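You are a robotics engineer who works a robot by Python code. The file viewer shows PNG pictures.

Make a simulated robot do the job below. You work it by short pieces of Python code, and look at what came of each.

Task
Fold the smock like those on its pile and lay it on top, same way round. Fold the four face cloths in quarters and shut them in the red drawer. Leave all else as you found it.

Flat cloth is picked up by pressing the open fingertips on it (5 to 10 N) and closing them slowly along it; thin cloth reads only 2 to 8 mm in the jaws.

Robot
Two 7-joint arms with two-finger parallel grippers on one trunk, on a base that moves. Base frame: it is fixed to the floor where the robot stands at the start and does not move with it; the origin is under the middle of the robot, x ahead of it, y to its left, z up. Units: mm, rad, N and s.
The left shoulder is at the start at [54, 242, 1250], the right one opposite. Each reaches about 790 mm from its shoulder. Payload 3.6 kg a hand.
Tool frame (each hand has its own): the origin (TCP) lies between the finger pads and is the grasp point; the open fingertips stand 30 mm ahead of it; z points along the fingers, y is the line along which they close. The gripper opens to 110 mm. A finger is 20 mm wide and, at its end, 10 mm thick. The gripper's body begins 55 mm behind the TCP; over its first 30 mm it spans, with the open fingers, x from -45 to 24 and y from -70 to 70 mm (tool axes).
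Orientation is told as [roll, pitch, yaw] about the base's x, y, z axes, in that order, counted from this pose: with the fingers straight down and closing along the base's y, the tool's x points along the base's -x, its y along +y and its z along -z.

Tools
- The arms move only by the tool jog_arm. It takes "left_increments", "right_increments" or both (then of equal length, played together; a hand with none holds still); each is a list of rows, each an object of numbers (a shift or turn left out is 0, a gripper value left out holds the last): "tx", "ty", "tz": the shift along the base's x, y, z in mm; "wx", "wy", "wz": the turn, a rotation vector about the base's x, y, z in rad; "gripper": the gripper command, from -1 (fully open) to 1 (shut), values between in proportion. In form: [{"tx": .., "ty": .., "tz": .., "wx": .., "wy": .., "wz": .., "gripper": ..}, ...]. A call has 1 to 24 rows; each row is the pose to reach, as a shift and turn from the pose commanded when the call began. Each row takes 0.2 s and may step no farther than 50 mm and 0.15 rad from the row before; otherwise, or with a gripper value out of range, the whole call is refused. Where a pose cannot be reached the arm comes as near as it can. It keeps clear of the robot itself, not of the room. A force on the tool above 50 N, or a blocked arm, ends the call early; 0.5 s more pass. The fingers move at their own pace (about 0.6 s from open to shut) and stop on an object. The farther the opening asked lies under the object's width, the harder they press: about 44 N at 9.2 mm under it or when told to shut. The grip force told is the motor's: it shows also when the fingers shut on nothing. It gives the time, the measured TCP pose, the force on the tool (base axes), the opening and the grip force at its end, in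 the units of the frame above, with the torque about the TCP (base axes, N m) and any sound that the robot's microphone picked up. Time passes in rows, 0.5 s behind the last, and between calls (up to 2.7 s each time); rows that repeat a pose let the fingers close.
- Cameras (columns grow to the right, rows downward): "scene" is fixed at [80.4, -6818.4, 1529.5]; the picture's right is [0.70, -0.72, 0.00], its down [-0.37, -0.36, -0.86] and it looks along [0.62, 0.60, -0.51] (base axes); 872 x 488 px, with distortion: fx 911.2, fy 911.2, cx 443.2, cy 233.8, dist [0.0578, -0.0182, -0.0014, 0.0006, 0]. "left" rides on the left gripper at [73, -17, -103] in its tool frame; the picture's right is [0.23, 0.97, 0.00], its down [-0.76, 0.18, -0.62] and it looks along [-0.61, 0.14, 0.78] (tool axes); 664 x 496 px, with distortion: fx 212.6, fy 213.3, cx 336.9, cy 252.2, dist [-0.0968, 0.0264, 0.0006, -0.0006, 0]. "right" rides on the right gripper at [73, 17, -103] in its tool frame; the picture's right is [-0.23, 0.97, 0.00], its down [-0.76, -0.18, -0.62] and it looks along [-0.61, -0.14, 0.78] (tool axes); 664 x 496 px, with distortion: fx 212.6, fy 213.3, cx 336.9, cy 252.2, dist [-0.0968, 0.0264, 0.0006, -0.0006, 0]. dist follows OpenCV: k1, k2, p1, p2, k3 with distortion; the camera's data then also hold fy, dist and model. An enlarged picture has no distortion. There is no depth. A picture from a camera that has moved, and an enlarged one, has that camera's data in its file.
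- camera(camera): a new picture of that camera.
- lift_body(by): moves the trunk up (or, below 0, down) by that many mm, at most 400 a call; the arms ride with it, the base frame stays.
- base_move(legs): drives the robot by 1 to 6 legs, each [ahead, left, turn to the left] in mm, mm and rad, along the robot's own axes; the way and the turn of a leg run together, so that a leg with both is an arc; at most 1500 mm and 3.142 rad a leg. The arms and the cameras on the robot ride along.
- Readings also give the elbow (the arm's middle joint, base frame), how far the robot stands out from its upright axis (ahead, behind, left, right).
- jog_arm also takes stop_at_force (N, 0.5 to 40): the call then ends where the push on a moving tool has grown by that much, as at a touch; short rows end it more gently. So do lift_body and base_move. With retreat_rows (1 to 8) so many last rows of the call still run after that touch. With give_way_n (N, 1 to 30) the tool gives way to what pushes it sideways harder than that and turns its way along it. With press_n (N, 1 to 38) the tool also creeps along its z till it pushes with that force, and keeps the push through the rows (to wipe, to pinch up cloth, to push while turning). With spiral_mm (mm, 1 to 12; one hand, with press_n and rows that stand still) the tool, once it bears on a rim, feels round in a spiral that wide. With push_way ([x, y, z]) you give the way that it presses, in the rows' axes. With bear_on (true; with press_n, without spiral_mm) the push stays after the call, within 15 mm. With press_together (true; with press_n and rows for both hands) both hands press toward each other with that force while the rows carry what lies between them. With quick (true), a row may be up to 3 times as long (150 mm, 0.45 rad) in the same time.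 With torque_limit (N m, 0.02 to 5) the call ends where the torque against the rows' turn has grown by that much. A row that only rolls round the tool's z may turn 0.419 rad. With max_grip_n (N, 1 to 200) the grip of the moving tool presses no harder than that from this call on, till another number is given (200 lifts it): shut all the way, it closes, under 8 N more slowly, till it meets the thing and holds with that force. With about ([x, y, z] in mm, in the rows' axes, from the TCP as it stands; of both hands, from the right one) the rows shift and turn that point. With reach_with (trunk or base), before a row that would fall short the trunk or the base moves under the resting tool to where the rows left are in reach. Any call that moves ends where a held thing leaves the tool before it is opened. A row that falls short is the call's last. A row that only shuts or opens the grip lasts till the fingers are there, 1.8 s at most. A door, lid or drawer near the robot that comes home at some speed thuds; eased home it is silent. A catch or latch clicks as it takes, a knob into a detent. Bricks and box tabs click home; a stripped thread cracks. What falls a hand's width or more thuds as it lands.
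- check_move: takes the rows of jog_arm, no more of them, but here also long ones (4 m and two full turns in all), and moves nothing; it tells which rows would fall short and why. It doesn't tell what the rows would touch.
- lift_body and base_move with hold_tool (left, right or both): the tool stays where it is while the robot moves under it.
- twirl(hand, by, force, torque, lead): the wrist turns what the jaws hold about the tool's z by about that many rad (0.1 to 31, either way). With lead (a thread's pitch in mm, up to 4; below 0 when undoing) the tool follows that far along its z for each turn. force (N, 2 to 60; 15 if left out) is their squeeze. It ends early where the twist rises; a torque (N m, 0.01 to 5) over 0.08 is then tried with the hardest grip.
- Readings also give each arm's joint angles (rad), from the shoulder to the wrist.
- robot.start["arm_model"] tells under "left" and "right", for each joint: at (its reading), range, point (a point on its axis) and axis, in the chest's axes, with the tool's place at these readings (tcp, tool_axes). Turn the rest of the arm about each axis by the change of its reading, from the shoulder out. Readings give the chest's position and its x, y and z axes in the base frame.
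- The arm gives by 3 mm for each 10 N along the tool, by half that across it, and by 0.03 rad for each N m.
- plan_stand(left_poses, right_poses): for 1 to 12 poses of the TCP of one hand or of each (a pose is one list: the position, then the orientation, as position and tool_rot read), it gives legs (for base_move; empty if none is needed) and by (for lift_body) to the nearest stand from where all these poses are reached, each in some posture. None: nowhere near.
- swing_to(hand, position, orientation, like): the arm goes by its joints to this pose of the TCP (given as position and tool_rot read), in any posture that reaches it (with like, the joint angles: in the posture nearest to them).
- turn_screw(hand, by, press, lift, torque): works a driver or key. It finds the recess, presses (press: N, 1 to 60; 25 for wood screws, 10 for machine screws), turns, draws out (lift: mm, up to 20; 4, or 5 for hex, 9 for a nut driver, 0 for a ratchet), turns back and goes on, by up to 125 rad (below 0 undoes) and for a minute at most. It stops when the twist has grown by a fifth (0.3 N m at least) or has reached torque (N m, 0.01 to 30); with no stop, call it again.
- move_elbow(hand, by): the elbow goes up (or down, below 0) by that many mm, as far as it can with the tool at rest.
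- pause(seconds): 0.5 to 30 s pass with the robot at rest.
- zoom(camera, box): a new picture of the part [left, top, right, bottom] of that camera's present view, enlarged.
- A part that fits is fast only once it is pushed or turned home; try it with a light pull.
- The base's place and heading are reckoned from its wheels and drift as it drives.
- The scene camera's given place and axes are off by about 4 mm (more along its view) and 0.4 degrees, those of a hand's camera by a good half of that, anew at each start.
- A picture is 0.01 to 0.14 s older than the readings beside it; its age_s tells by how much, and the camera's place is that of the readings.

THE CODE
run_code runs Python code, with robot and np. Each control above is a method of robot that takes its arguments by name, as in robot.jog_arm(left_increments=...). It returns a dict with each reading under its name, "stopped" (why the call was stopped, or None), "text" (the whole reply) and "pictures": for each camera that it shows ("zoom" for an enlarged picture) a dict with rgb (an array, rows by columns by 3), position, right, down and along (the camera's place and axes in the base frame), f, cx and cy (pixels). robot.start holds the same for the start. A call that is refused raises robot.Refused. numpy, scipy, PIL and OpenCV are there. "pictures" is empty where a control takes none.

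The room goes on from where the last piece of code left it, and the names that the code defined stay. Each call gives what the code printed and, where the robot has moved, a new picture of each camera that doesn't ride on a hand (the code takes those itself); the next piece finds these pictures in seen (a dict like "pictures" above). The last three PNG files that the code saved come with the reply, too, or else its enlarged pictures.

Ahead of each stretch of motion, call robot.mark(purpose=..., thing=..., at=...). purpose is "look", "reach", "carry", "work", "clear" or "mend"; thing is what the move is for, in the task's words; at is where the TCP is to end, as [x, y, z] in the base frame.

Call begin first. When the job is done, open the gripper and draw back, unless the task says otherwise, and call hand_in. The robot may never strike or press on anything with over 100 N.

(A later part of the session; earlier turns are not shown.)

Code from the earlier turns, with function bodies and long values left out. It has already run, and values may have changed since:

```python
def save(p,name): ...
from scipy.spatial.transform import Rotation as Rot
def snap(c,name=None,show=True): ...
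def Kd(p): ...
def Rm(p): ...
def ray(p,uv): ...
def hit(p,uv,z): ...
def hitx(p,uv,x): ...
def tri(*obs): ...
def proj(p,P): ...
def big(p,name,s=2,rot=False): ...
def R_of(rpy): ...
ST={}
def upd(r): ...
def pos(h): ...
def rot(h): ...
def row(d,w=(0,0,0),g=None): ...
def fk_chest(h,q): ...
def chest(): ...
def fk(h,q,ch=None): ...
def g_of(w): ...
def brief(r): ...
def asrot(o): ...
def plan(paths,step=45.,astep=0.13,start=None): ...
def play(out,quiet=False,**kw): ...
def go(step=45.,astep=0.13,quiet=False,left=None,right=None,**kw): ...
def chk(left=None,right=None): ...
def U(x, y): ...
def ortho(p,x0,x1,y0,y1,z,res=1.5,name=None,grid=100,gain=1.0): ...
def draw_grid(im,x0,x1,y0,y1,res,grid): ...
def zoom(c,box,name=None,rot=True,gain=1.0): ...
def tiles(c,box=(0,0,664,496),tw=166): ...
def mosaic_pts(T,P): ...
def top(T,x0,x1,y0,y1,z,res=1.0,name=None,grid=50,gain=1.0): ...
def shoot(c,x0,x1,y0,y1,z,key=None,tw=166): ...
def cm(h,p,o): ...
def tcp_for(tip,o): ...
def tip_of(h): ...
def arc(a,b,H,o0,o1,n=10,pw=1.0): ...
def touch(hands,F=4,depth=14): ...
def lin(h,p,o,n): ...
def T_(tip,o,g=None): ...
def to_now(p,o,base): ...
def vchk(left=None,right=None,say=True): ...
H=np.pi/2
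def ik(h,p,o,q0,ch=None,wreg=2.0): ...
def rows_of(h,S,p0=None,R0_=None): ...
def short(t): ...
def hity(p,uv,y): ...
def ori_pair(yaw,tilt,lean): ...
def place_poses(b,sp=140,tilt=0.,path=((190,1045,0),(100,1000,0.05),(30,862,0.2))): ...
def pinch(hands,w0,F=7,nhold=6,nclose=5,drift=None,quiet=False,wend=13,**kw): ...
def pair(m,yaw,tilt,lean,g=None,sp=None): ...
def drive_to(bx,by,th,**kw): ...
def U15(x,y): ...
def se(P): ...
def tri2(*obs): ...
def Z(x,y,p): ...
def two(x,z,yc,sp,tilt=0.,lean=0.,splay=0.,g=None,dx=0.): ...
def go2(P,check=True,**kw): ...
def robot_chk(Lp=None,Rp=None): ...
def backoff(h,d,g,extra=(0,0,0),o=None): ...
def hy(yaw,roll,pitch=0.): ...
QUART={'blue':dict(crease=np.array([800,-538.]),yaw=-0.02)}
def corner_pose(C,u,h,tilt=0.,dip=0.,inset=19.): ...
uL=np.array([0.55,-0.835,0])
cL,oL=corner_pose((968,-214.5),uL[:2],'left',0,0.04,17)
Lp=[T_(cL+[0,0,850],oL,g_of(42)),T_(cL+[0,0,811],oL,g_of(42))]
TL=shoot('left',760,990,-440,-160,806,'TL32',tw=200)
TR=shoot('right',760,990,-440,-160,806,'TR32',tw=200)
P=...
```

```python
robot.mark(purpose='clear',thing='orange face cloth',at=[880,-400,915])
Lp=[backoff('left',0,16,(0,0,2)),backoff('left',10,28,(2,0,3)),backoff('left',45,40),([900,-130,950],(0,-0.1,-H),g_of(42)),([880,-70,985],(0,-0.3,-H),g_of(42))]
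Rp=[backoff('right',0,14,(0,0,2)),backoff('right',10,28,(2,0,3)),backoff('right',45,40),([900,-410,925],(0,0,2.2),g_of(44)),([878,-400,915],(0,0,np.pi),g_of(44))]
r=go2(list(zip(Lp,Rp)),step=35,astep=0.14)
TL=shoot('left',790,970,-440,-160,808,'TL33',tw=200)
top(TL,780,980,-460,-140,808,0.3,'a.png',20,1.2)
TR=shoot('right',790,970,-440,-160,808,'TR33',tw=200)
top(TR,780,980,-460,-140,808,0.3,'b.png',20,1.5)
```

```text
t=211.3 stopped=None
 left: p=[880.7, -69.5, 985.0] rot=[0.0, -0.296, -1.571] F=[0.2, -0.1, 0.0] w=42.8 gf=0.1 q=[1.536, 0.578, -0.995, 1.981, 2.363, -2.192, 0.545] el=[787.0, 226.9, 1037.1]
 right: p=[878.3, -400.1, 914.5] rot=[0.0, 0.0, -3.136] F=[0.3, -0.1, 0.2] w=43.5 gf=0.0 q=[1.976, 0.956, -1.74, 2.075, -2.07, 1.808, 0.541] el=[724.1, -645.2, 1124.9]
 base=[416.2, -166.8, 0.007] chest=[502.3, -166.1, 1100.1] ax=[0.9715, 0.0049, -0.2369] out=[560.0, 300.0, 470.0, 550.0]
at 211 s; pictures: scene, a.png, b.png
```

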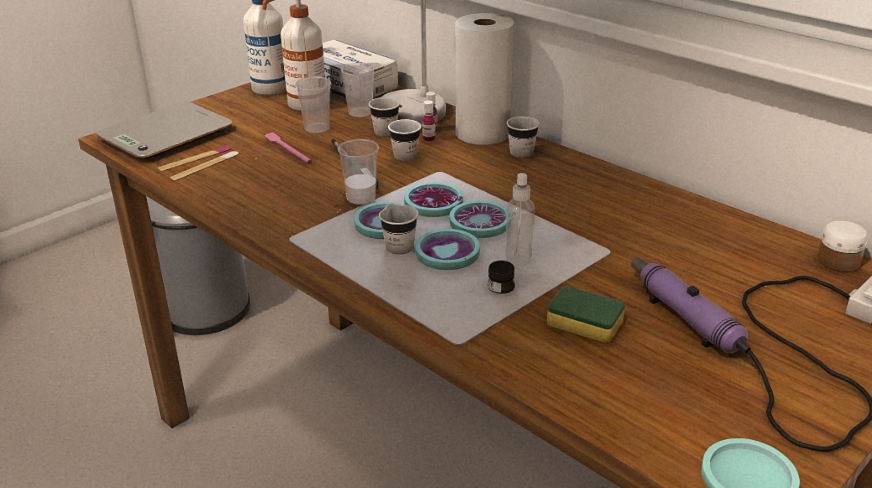

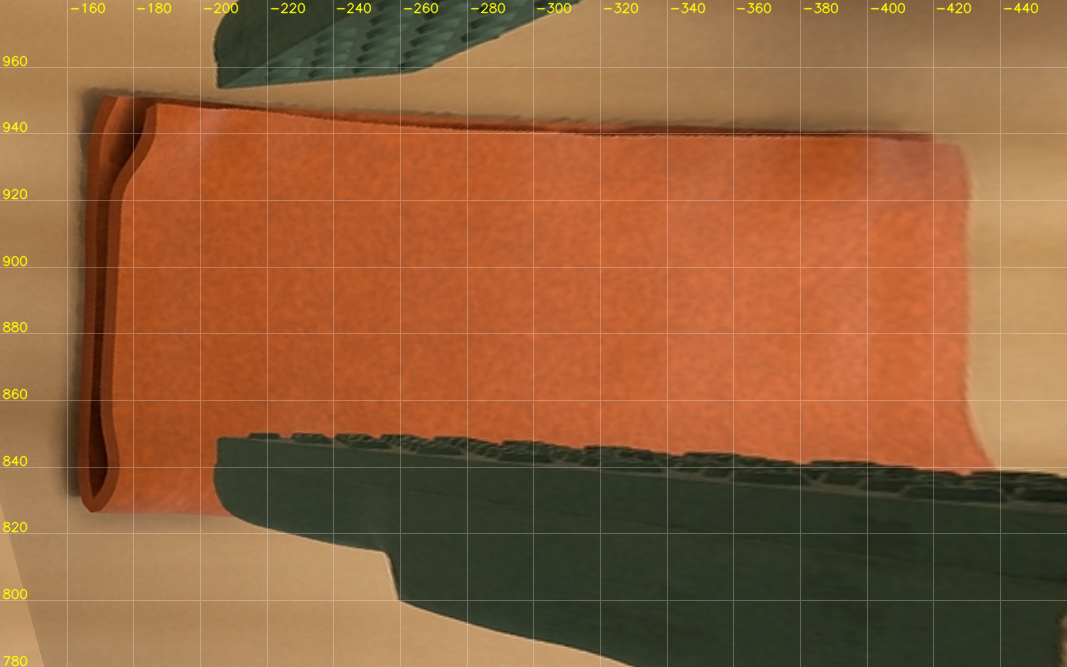

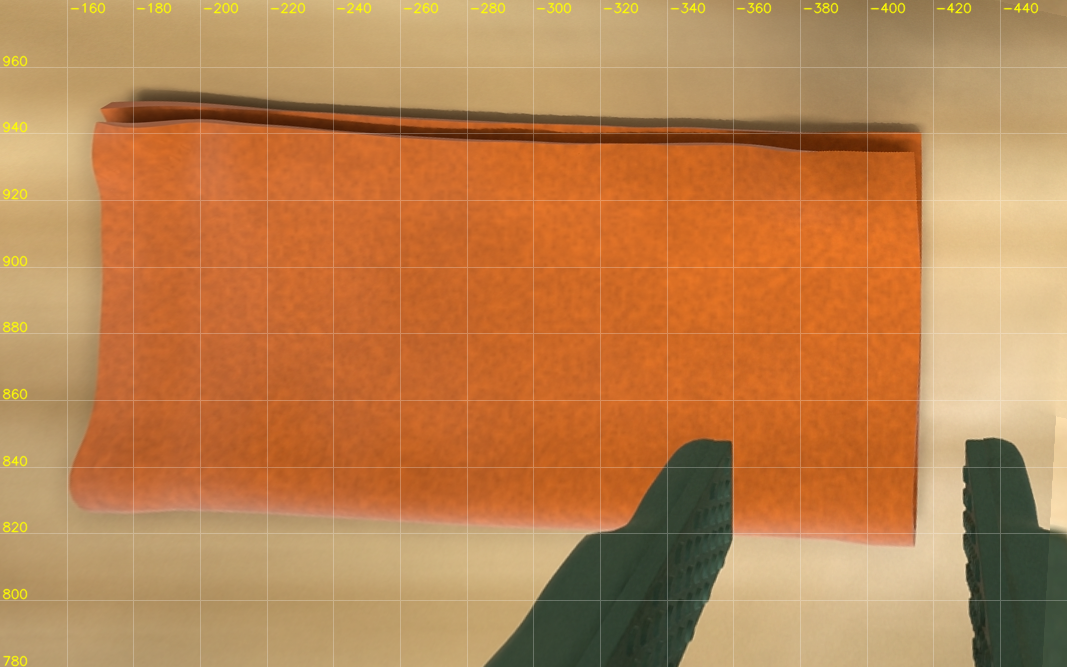

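```python
def hb(yaw,roll): return Rot.from_euler('x',roll)*Rot.from_euler('z',yaw)
yw=np.pi-0.04;o=hb(yw,0.15)
Rp=[T_((879,-398.5,845),o,g_of(40)),T_((879,-398.5,812),o,g_of(40))]
Wc=arc((879,-385,806),(886,-216,823),74,o,hb(yw,-0.4),n=10)
Ll=lin('left',(880,0,1000),(0,-0.35,-H),10)
print(short(robot_chk([(pos('left'),None)]*2+Ll,Rp+Wc)))
robot.mark(purpose='reach',thing='orange face cloth',at=list(Rp[-1][0]))
r=go(right=Rp,step=30,quiet=True)
robot.mark(purpose='work',thing='orange face cloth, second fold',at=list(Wc[-1][0]))
r=pinch(['right'],40,7,nhold=7,nclose=5,drift={'right':(0.5,14,0)},wend=18,push_way=[0,0,-1])
print(tip_of('right'))
zoom('right',[220,60,460,240],'z0',gain=1.5)
if ST['right_width']>5:
    Wc=arc(tip_of('right'),(886,-216,823),74,rot('right'),hb(yw,-0.4),n=10)
    r=go(right=Wc[:7],left=Ll[:7])
    TR=shoot('right',800,970,-320,-140,808,'TR34',tw=200)
    top(TR,780,980,-360,-120,808,0.3,'b.png',20,1.5)
    TL=shoot('left',800,970,-320,-140,808,'TL34',tw=200)
    top(TL,780,980,-360,-120,806,0.3,'a.png',20,1.2)
```

```text
OK
t=215.8 stopped=None
 left: p=[880.0, -69.6, 985.2] rot=[-0.001, -0.295, -1.571] F=[0.2, -0.1, 0.5] w=42.8 gf=0.2 q=[1.536, 0.578, -0.997, 1.979, 2.365, -2.194, 0.545] el=[787.0, 226.9, 1037.1]
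 right: p=[879.5, -389.4, 833.2] rot=[-0.154, -0.009, 3.102] F=[-0.2, -2.3, 7.7] w=8.5 gf=35.9 q=[1.712, 0.991, -1.703, 2.033, -2.077, 1.511, 0.646] el=[717.1, -652.0, 1072.9]
 base=[416.2, -166.9, 0.007] chest=[501.3, -165.7, 1100.3] ax=[0.9718, 0.0049, -0.2359] out=[560.0, 300.0, 470.0, 550.0]
[ 879.4 -384.8  803.6]
t=217.7 stopped=None
 left: p=[881.1, -21.5, 995.4] rot=[-0.003, -0.333, -1.571] F=[0.1, -0.4, -0.2] w=42.8 gf=0.0 q=[1.511, 0.724, -0.925, 2.007, 2.436, -2.183, 0.435] el=[761.0, 267.1, 1039.9]
 right: p=[883.9, -241.3, 904.6] rot=[0.293, 0.019, 3.098] F=[0.6, 0.1, -0.3] w=7.5 gf=30.9 q=[1.988, 0.279, -1.803, 1.782, -2.149, 2.025, 0.846] el=[825.8, -464.9, 1143.9]
 base=[416.2, -166.8, 0.007] chest=[501.7, -165.5, 1100.2] ax=[0.9716, 0.0047, -0.2364] out=[570.0, 300.0, 510.0, 360.0]
at 218 s; pictures: scene, z0.png, b.png, a.png
```

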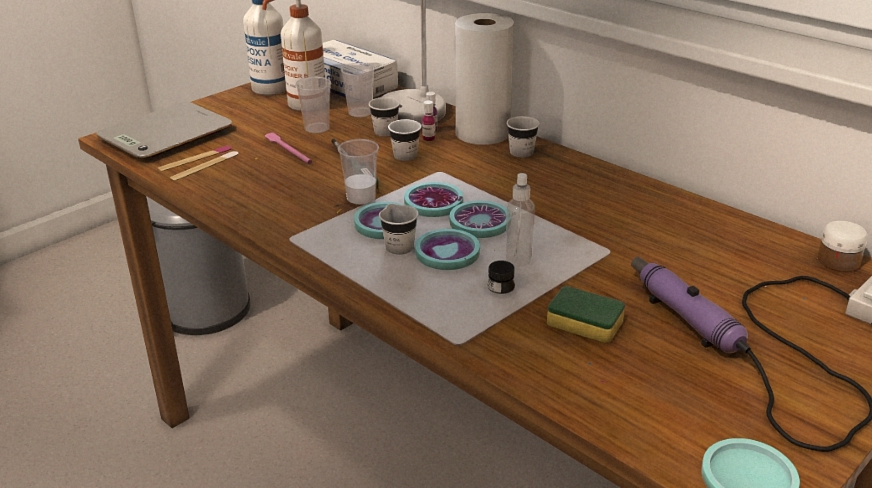

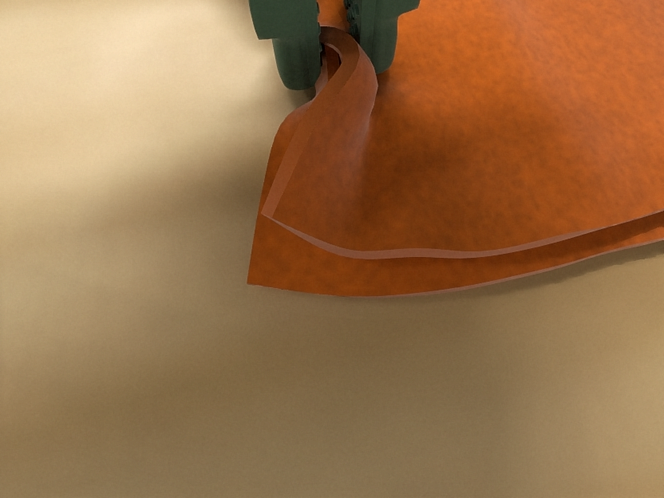

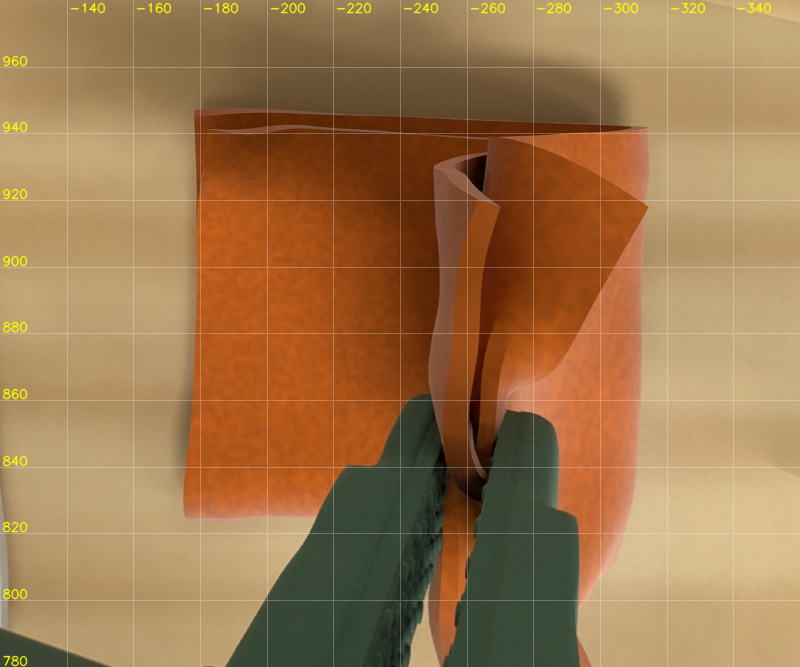

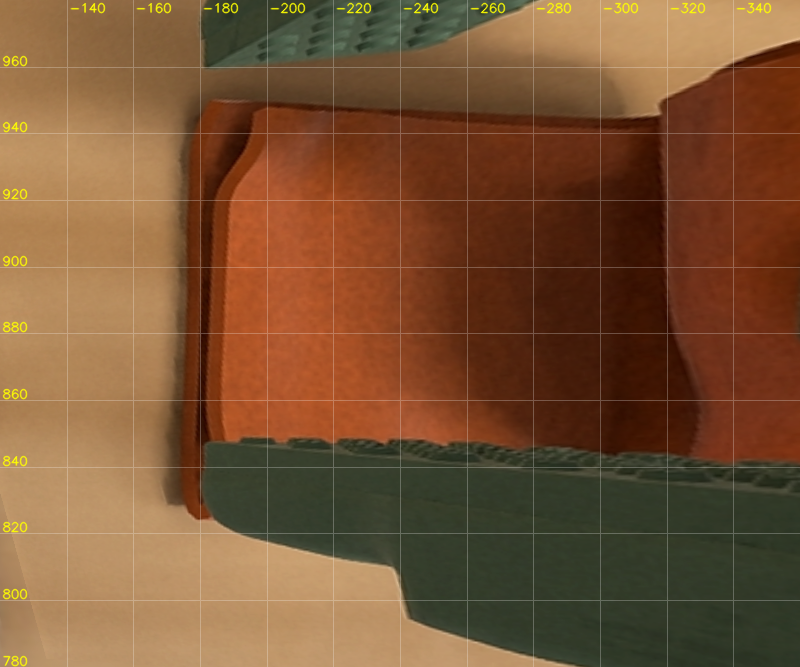

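```python
Wc=arc((879.4,-384.8,803.6),(885,-221,823),74,hb(yw,0.15),hb(yw,-0.42),n=10)[7:]
robot.mark(purpose='work',thing='orange face cloth, second fold',at=list(Wc[-1][0]))
r=go(right=Wc,left=Ll[7:],quiet=True)
zoom('right',[180,60,500,300],'z0',gain=1.5)
def brush(h,sgn,yaw,lean):
    tp=tip_of(h)
    return [T_(tp+[0,2*sgn,3],hb(yaw,-sgn*lean*0.85),g_of(20)),T_(tp+[0,14*sgn,9],hb(yaw,-sgn*lean*0.55),g_of(34)),T_(tp+[0,36*sgn,16],hb(yaw,-sgn*lean*0.2),g_of(36)),T_(tp+[0,42*sgn,45],hb(yaw,0),g_of(40)),T_(tp+[0,0,95],hb(yaw,0),g_of(42))]
Rp=brush('right',1,yw,0.42)
print(short(robot_chk(None,Rp)))
robot.mark(purpose='clear',thing='orange face cloth',at=list(Rp[-1][0]))
r=go(right=Rp,step=25)
TR=shoot('right',800,970,-320,-140,815,'TR35',tw=200)
top(TR,780,980,-340,-140,816,0.25,'b.png',20,1.5)
zoom('left',[230,120,430,270],'z1',gain=1.2)
```

```text
OK
t=221.3 stopped=None
 left: p=[879.3, 0.9, 1000.2] rot=[0.002, -0.351, -1.571] F=[0.4, -0.1, 0.3] w=42.8 gf=0.0 q=[1.484, 0.787, -0.869, 2.021, 2.475, -2.197, 0.4] el=[748.2, 282.0, 1038.1]
 right: p=[885.4, -221.6, 948.1] rot=[-0.002, 0.002, 3.102] F=[0.0, -0.1, 0.3] w=40.5 gf=0.0 q=[1.944, 0.41, -1.59, 1.845, -2.059, 1.908, 0.864] el=[817.1, -504.0, 1134.9]
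 base=[416.2, -166.8, 0.007] chest=[501.9, -165.6, 1099.5] ax=[0.9715, 0.0049, -0.2369] out=[570.0, 300.0, 520.0, 390.0]
at 221 s; pictures: scene, z0.png, b.png, z1.png
```

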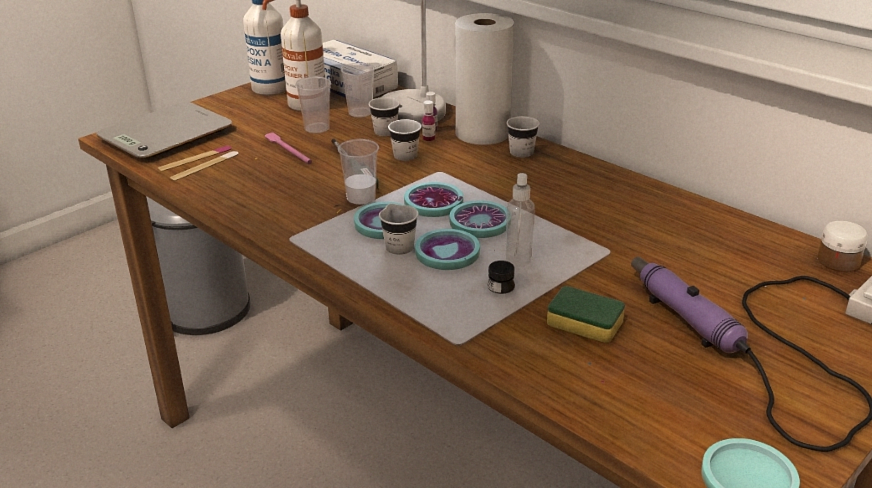

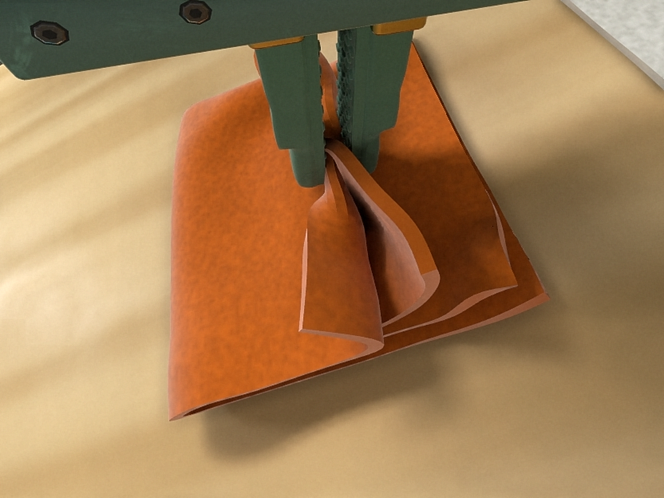

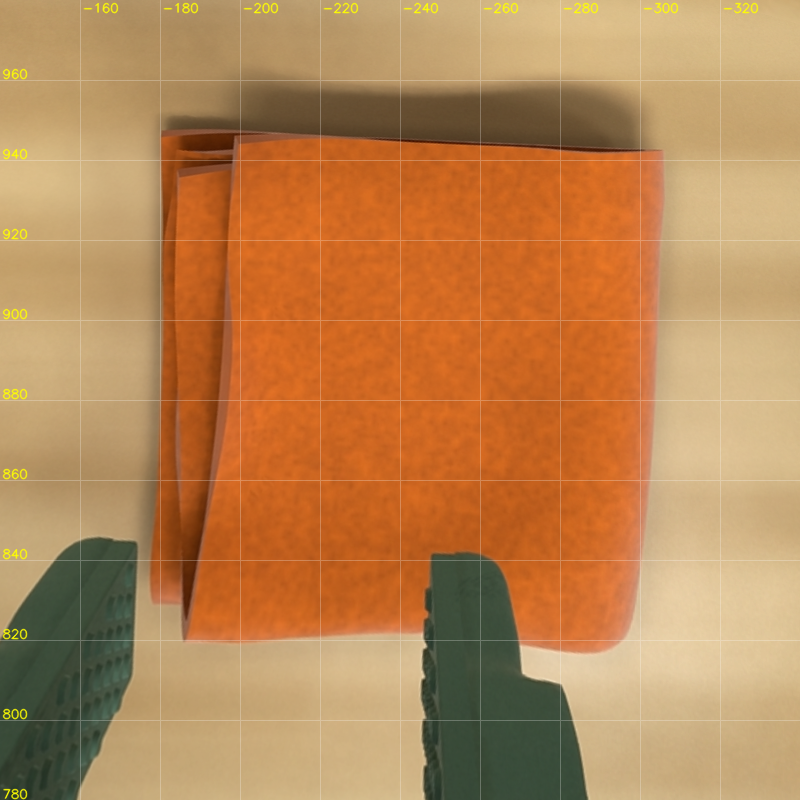

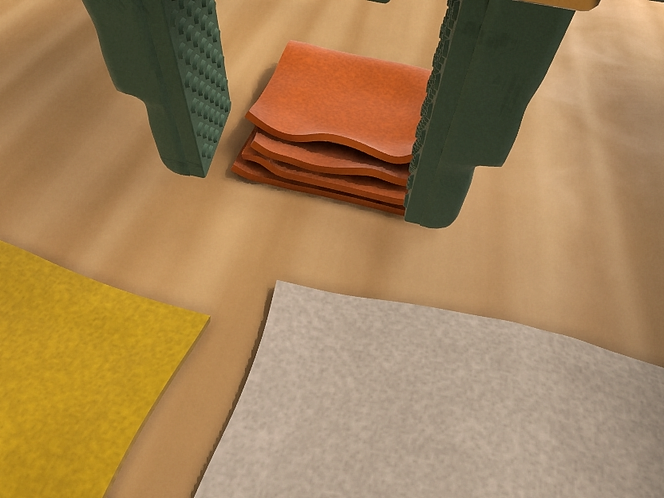

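```python
QUART['orange']=dict(crease=np.array([882,-302.]),yaw=-0.04)
robot.mark(purpose='reach',thing='white face cloth',at=[672,-100,905])
r=drive_to(308,-170,0.0)
Lp=[([730,80,960],(0,-0.1,-2.0),g_of(42)),([680,118,910],(0,0,-2.36),g_of(42))]
Rp=[([730,-150,940],(0,0,2.7),g_of(42)),([680,-98,910],(0,0,2.36),g_of(42))]
print(short(robot_chk(Lp+[([660,118,832],(0,0,-2.36))],Rp+[([660,-98,832],(0,0,2.36))])))
# predicted left elbow over the range of swivel the arm might pick
q=np.array(ST['left_joint angles'])
for p_,o_,g_ in Lp+[([660,118,832],(0,0,-2.36),0)]:
    q,e1,e2=ik('left',np.array(p_,float),o_,q);print(np.round(q,2).tolist(),round(e1,1),fk('left',q)[2][3])
```

```text
t=222.8 stopped=None
 left: p=[772.2, -5.0, 1000.9] rot=[0.002, -0.351, -1.576] F=[0.0, 0.1, 0.4] w=42.8 gf=0.0 q=[1.485, 0.787, -0.869, 2.021, 2.475, -2.197, 0.4] el=[643.0, 277.1, 1038.1]
 right: p=[777.3, -227.3, 948.2] rot=[0.0, 0.002, 3.096] F=[0.0, 0.2, -0.2] w=40.5 gf=0.0 q=[1.944, 0.408, -1.592, 1.841, -2.059, 1.909, 0.862] el=[708.8, -508.8, 1135.1]
 base=[308.1, -166.3, -0.004] chest=[393.8, -169.8, 1100.0] ax=[0.9717, 0.0, -0.2361] out=[570.0, 290.0, 520.0, 390.0]
OK
[1.41, 1.0, -0.9, 2.18, 2.6, -2.43, 0.07] 0.0 [ 592.4  322.3 1039.5]
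[1.06, 1.16, -0.71, 2.4, 2.4, -2.39, -0.35] 0.0 [ 530.3  351.  1015.6]
[0.68, 1.16, -0.62, 2.44, 1.99, -2.19, -0.54] 0.0 [493.6 350.8 978.1]
at 223 s; pictures: scene
```

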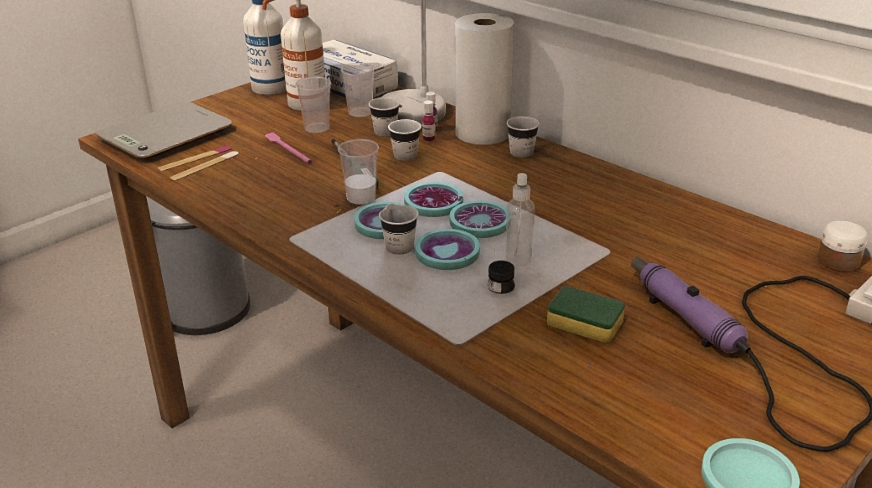

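```python
robot.mark(purpose='reach',thing='white face cloth corners',at=[680,-98,910])
r=go2(list(zip(Lp,Rp)))
TL=shoot('left',620,760,40,170,806,'TL36',tw=180)
top(TL,600,780,20,200,805,0.25,'a.png',10,1.0)
TR=shoot('right',620,760,-150,-20,806,'TR36',tw=180)
top(TR,600,780,-180,0,805,0.25,'b.png',10,1.3)
```

```text
t=224.7 stopped=None
 left: p=[680.3, 117.8, 909.7] rot=[0.002, 0.003, -2.356] F=[0.4, -0.2, 0.1] w=42.8 gf=0.0 q=[1.107, 1.19, -0.77, 2.41, 2.361, -2.328, -0.386] el=[529.1, 354.0, 1025.1]
 right: p=[680.7, -97.7, 909.8] rot=[0.0, 0.004, 2.36] F=[0.2, 0.6, -0.1] w=40.5 gf=0.1 q=[1.763, 0.0, -1.52, 1.833, -2.267, 2.004, 1.948] el=[724.9, -383.1, 1083.8]
 base=[308.1, -166.3, -0.004] chest=[394.2, -169.7, 1100.5] ax=[0.9718, -0.0001, -0.2359] out=[480.0, 290.0, 600.0, 300.0]
at 225 s; pictures: scene, a.png, b.png
```

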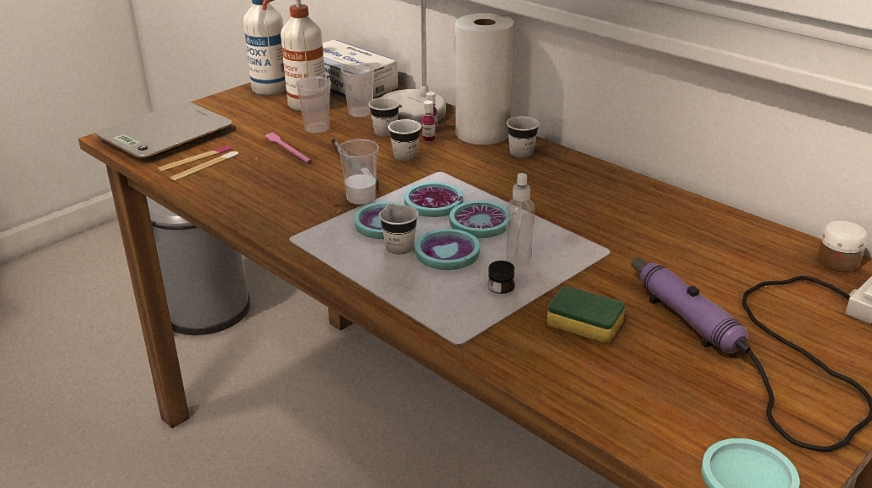

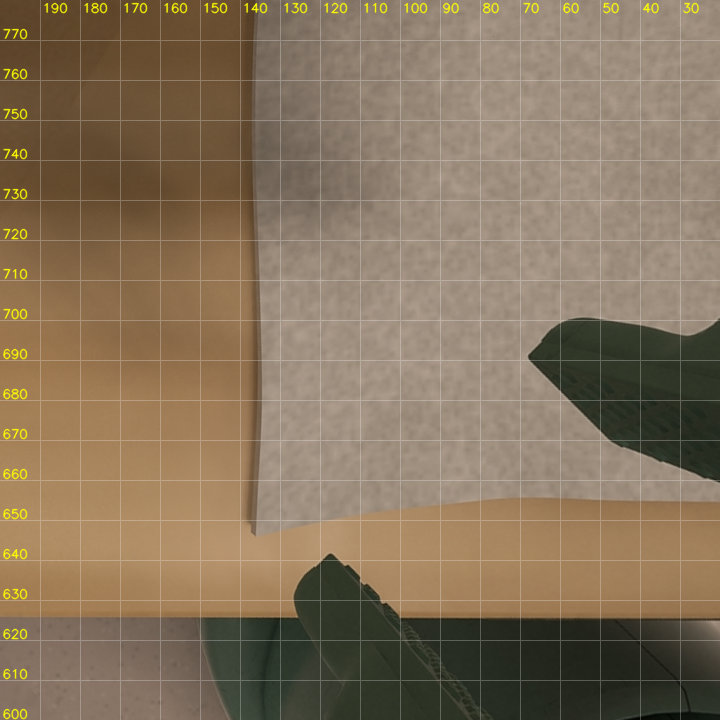

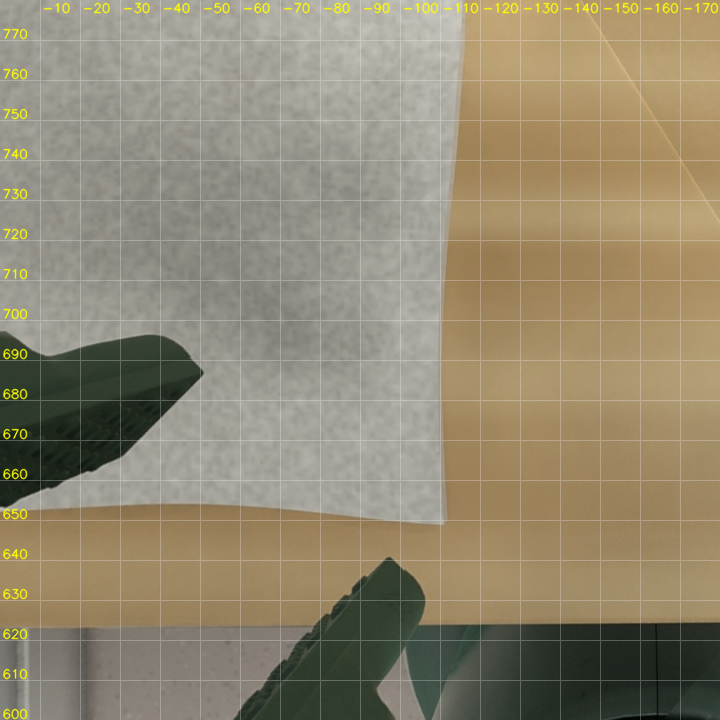

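```python
def pinch_corners(CL,CR_,uL,uR,thing,w=42,inset=17,dr=17):
    uL=np.r_[uL,0]/np.linalg.norm(uL);uR=np.r_[uR,0]/np.linalg.norm(uR)
    cL,oL=corner_pose(CL,uL[:2],'left',0,0.05,inset);cR,oR=corner_pose(CR_,uR[:2],'right',0,0.05,inset)
    Lp=[T_(cL+[0,0,845],oL,g_of(w)),T_(cL+[0,0,810],oL,g_of(w))];Rp=[T_(cR+[0,0,845],oR,g_of(w)),T_(cR+[0,0,810],oR,g_of(w))]
    robot.mark(purpose='reach',thing=thing,at=list(Rp[-1][0]))
    go2(list(zip(Lp,Rp)),step=30,quiet=True)
    robot.mark(purpose='work',thing=thing,at=list(Rp[-1][0]+dr*uR-[0,0,8]))
    r=pinch(['left','right'],w,6,nhold=6,nclose=5,drift={'left':dr*uL,'right':dr*uR},wend=15,push_way=[0,0,-1])
    print(tip_of('left'),tip_of('right'),np.linalg.norm(tip_of('left')-tip_of('right')))
pinch_corners((646.5,136.5),(649,-111),(0.72,-0.69),(0.69,0.72),'white face cloth corners')
zoom('left',[220,90,460,270],'z0',gain=1.0);zoom('right',[220,90,460,270],'z1',gain=1.3)
```

```text
t=229.2 stopped=None
 left: p=[669.3, 114.5, 833.0] rot=[0.047, -0.005, -2.339] F=[-1.7, 0.8, 7.1] w=2.7 gf=43.9 q=[0.719, 1.185, -0.663, 2.428, 1.93, -2.075, -0.595] el=[495.9, 353.9, 986.0]
 right: p=[669.9, -88.1, 831.3] rot=[-0.052, -0.007, 2.379] F=[-1.1, -1.0, 6.3] w=3.1 gf=44.2 q=[1.606, -0.007, -1.637, 1.843, -2.417, 1.857, 2.032] el=[717.8, -379.9, 1028.9]
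 base=[308.0, -166.2, -0.004] chest=[393.7, -169.8, 1099.1] ax=[0.9716, 0.0, -0.2368] out=[480.0, 290.0, 600.0, 300.0]
[670.2 113.4 803. ] [670.8 -86.8 801.3] 200.24865706950456
at 229 s; pictures: scene, z0.png, z1.png
```

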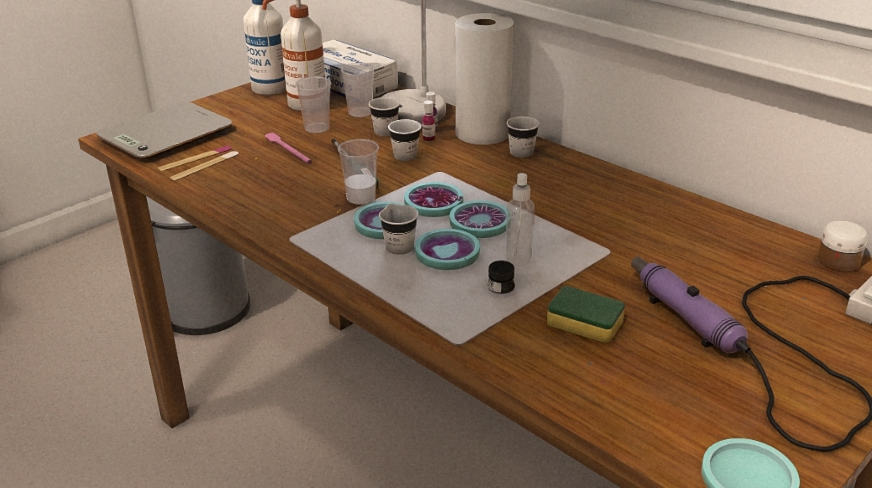

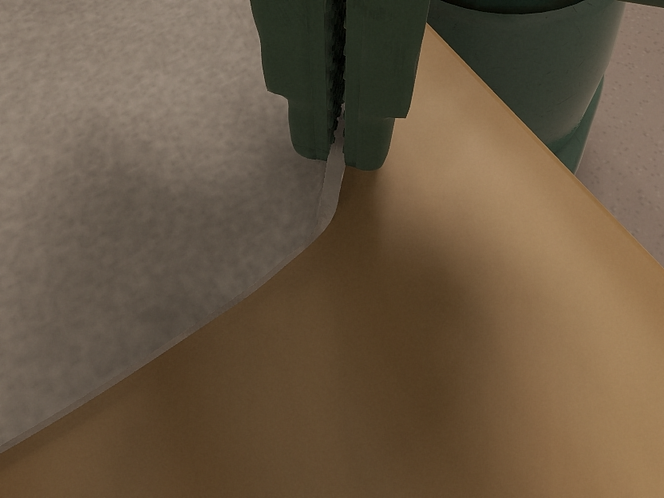

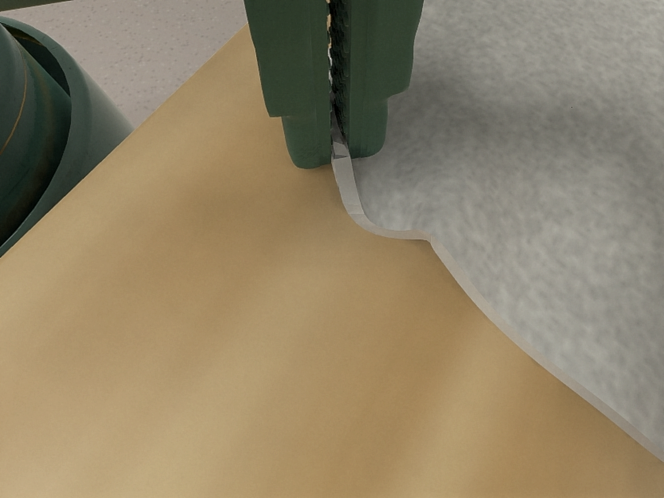

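```python
P=[two(678,835,13,200,0.03,0.05,-0.68),two(705,872,13,200,0.12,0.12,-0.45),two(755,893,13,200,0.2,0.2,-0.15)]
robot.mark(purpose='work',thing='white face cloth, first fold',at=[872,-90,840])
r=go2(P,step=25)
TL=shoot('left',800,940,0,170,806,'TL37',tw=200)
top(TL,760,960,-60,200,806,0.3,'a.png',20,1.0)
TR=shoot('right',800,940,-140,20,806,'TR37',tw=200)
top(TR,760,960,-170,90,806,0.3,'b.png',20,1.3)
```

```text
t=231.3 stopped=None
 left: p=[762.6, 118.5, 919.7] rot=[-0.199, -0.227, -1.679] F=[0.2, -1.2, 0.2] w=2.4 gf=43.4 q=[1.358, 1.037, -0.967, 1.888, 2.595, -2.339, 0.01] el=[582.1, 327.9, 1031.1]
 right: p=[763.1, -92.7, 919.2] rot=[0.203, -0.225, 1.679] F=[-0.6, 1.4, -0.1] w=3.1 gf=43.4 q=[1.63, 0.061, -1.325, 1.484, -2.173, 1.993, 2.196] el=[723.0, -402.0, 1045.1]
 base=[308.0, -166.2, -0.004] chest=[394.5, -169.7, 1098.9] ax=[0.9713, 0.0, -0.2377] out=[550.0, 290.0, 580.0, 300.0]
at 232 s; pictures: scene, a.png, b.png
```

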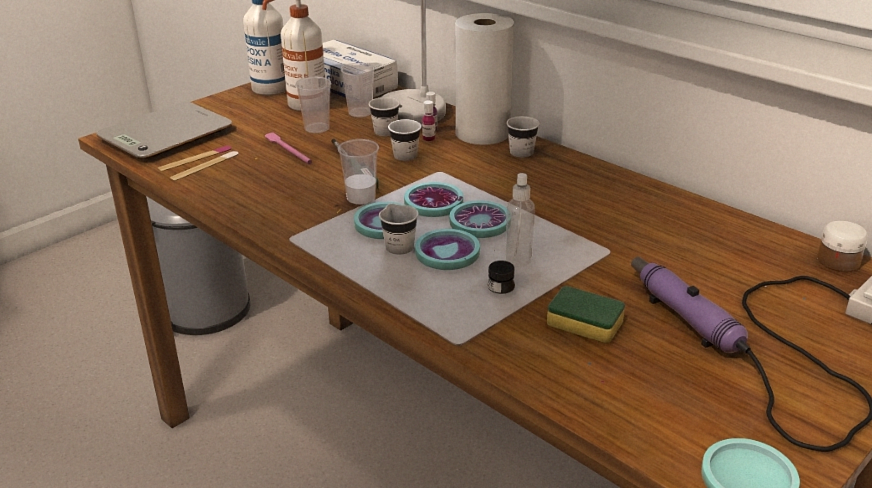

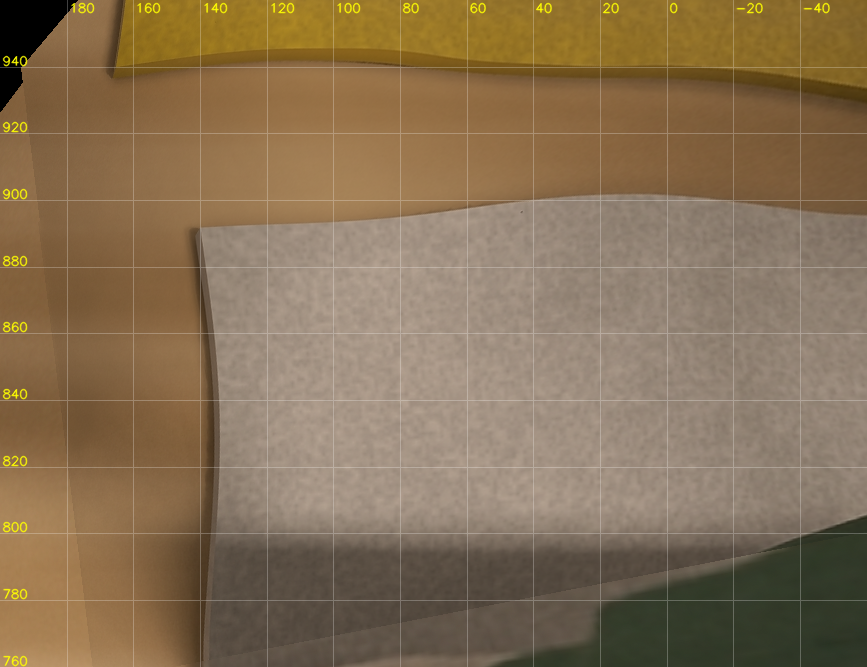

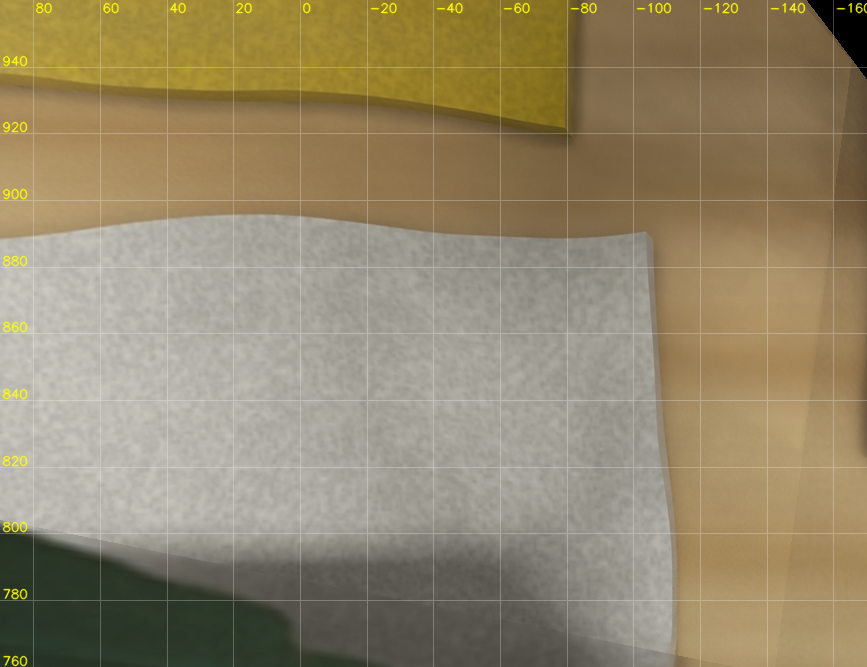

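```python
for ln in (0.5,0.4,0.3,0.2):
    P=[two(820,876,15,199,0.25,0.7*ln,0.1,dx=1),two(857,842,17,198,0.25,0.9*ln,0.2,dx=1),two(868,814,17,197,0.25,ln,0.25,dx=1)]
    t=short(robot_chk([a for a,b in P],[b for a,b in P]));print(ln,t)
    if t=='OK': break
robot.mark(purpose='work',thing='white face cloth, first fold',at=list(P[-1][1][0]))
r=go2(P,step=22,quiet=True)
robot.mark(purpose='clear',thing='white face cloth',at=[830,125,915])
Lp=[backoff('left',0,14,(0,0,2)),backoff('left',10,28,(2,0,3)),backoff('left',45,40),([850,130,925],(0,0,-0.55),g_of(42)),([832,122,915],(0,0,0),g_of(40))]
Rp=[backoff('right',0,14,(0,0,2)),backoff('right',10,28,(2,0,3)),backoff('right',45,40),([850,-150,950],(0,-0.1,H),g_of(42)),([830,-200,985],(0,-0.3,H),g_of(42))]
r=go2(list(zip(Lp,Rp)),step=35,astep=0.14)
TL=shoot('left',750,920,-130,160,808,'TL38',tw=200)
top(TL,740,930,-150,170,808,0.3,'a.png',20,1.0)
TR=shoot('right',750,920,-130,160,808,'TR38',tw=200)
top(TR,740,930,-150,170,808,0.3,'b.png',20,1.3)
```

```text
0.5 right hand : row 3 (row 3: the arm is stretched; short by 20.0 mm and 0.052 rad; the last pose is in reach with the tru
0.4 OK
t=237.0 stopped=None
 left: p=[831.9, 122.9, 915.5] rot=[0.005, 0.005, 0.0] F=[0.3, 0.3, 0.2] w=39.4 gf=0.0 q=[1.679, 0.956, -1.367, 1.785, 2.225, -2.084, 1.525] el=[615.0, 311.2, 1076.0]
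 right: p=[830.1, -199.5, 984.4] rot=[0.002, -0.298, 1.569] F=[0.0, 0.4, -0.2] w=42.5 gf=0.0 q=[1.712, 0.389, -1.218, 1.651, -2.182, 1.965, 2.182] el=[712.1, -505.1, 1078.1]
 base=[308.0, -166.3, -0.004] chest=[394.4, -169.6, 1100.3] ax=[0.9717, 0.0, -0.2361] out=[580.0, 290.0, 550.0, 400.0]
at 237 s; pictures: scene, a.png, b.png
```

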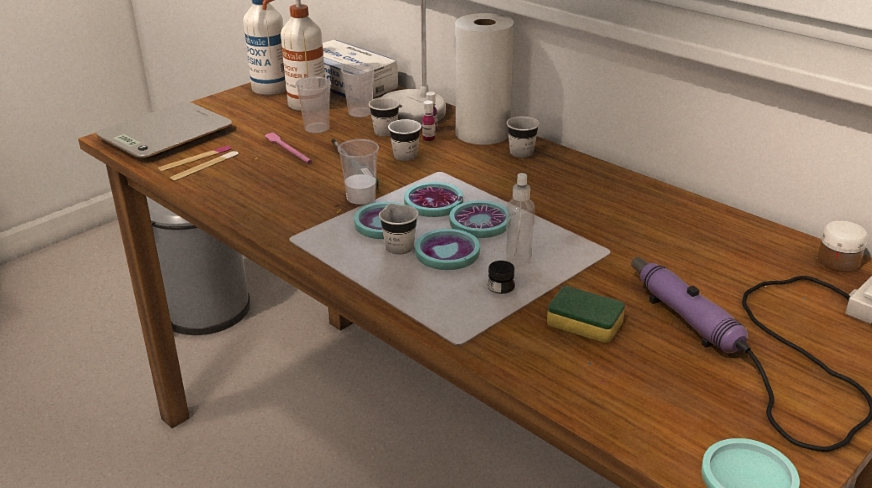

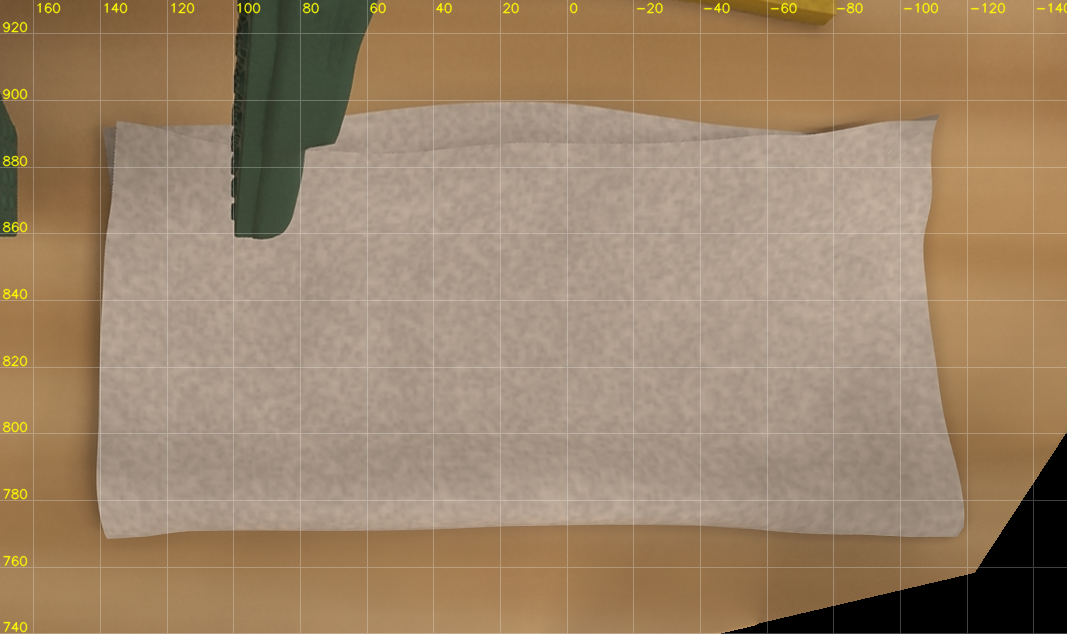

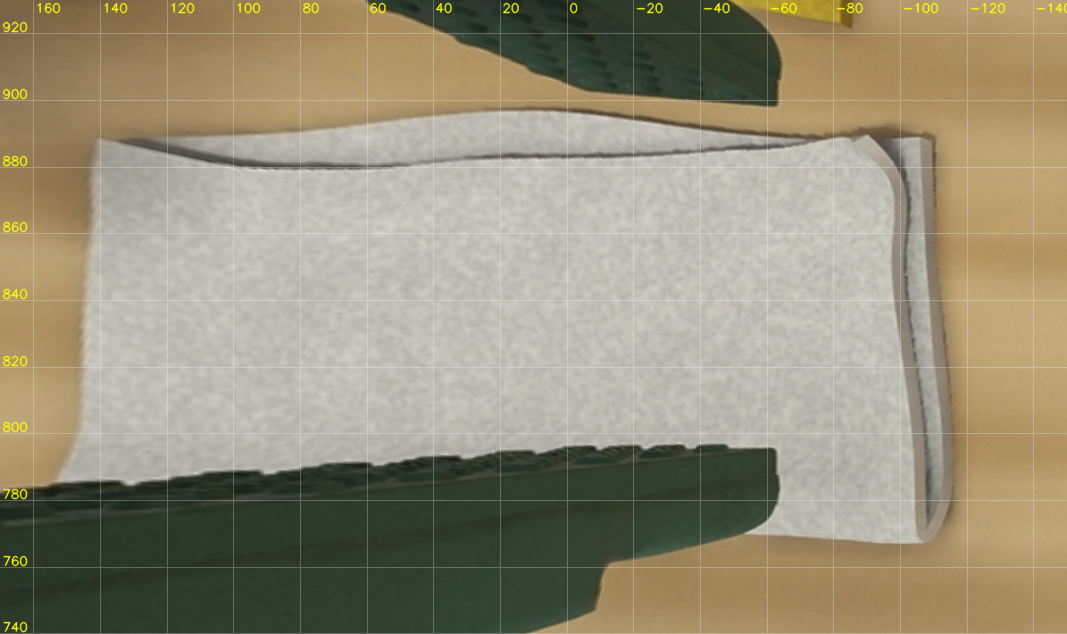

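```python
def fold2_start(h,P0,P1,yaw,thing,other,gain):
    "P0: middle of the end to lift; P1: middle of the other end"
    P0=np.r_[P0,0.];P1=np.r_[P1,0.];d=(P1-P0)/np.linalg.norm(P1-P0);sgn=1 if d[1]>0 else -1
    o=hb(yaw,0.15*sgn);c0=P0+d*16.5
    Pp=[T_(c0+[0,0,845],o,g_of(40)),T_(c0+[0,0,812],o,g_of(40))]
    end=P1-d*36+[0,0,823];oe=hb(yaw,-0.42*sgn)
    Wc=arc(c0+d*18+[0,0,805],end,74,o,oe,n=10)
    oh='right' if h=='left' else 'left';Ol=lin(oh,other[0],other[1],10)
    t=robot_chk(**{('Lp' if h=='left' else 'Rp'):Pp+Wc,('Rp' if h=='left' else 'Lp'):[(pos(oh),None)]*2+Ol})
    if 'fall short' in t: print(t);return None
    robot.mark(purpose='reach',thing=thing,at=list(Pp[-1][0]))
    go(**{h:Pp},step=30,quiet=True)
    robot.mark(purpose='work',thing=thing+', second fold',at=list(Wc[-1][0]))
    pinch([h],40,7,nhold=7,nclose=5,drift={h:d*18},wend=18,push_way=[0,0,-1],quiet=True)
    t0=tip_of(h);print(t0,ST[h+'_width'])
    zoom(h,[220,60,460,240],'z0',gain=gain)
    if ST[h+'_width']>5:
        Wc=arc(t0,end,74,rot(h),oe,n=10)
        go(**{h:Wc[:7],oh:Ol[:7]})
    return dict(h=h,oh=oh,t0=t0,o=o,oe=oe,Ol=Ol,yaw=yaw,sgn=sgn,thing=thing)
def fold2_end(F,end):
    h,oh=F['h'],F['oh'];Wc=arc(F['t0'],end,74,F['o'],F['oe'],n=10)[7:]
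    robot.mark(purpose='work',thing=F['thing']+', second fold',at=list(Wc[-1][0]))
    go(**{h:Wc,oh:F['Ol'][7:]},quiet=True)
    Bp=brush(h,F['sgn'],F['yaw'],0.42)
    robot.mark(purpose='clear',thing=F['thing'],at=list(Bp[-1][0]))
    go(**{h:Bp},step=25)
F2=fold2_start('left',(831,140),(829,-107),0.0,'white face cloth',((830,-290,1000),(0,-0.35,H)),1.0)
TL=shoot('left',750,920,-130,30,808,'TL39',tw=200)
top(TL,740,930,-150,80,808,0.3,'a.png',20,1.0)
TR=shoot('right',750,920,-130,30,808,'TR39',tw=200)
top(TR,740,930,-150,80,806,0.3,'b.png',20,1.3)
```

```text
[831.3 106.1 805.1] 6.8
t=243.5 stopped=None
 left: p=[829.4, -44.6, 904.4] rot=[0.307, 0.005, 0.004] F=[0.4, 0.4, -0.2] w=6.1 gf=26.8 q=[1.868, 0.384, -1.674, 1.644, 2.321, -2.227, 2.046] el=[712.8, 161.8, 1108.9]
 right: p=[830.6, -262.5, 995.3] rot=[0.004, -0.335, 1.567] F=[-0.6, 0.5, 0.1] w=42.5 gf=0.0 q=[1.703, 0.574, -1.171, 1.735, -2.115, 1.976, 2.087] el=[689.8, -558.0, 1077.0]
 base=[308.0, -166.2, -0.004] chest=[394.7, -169.4, 1099.5] ax=[0.9714, 0.0001, -0.2374] out=[580.0, 290.0, 400.0, 460.0]
at 244 s; pictures: scene, z0.png, a.png, b.png
```

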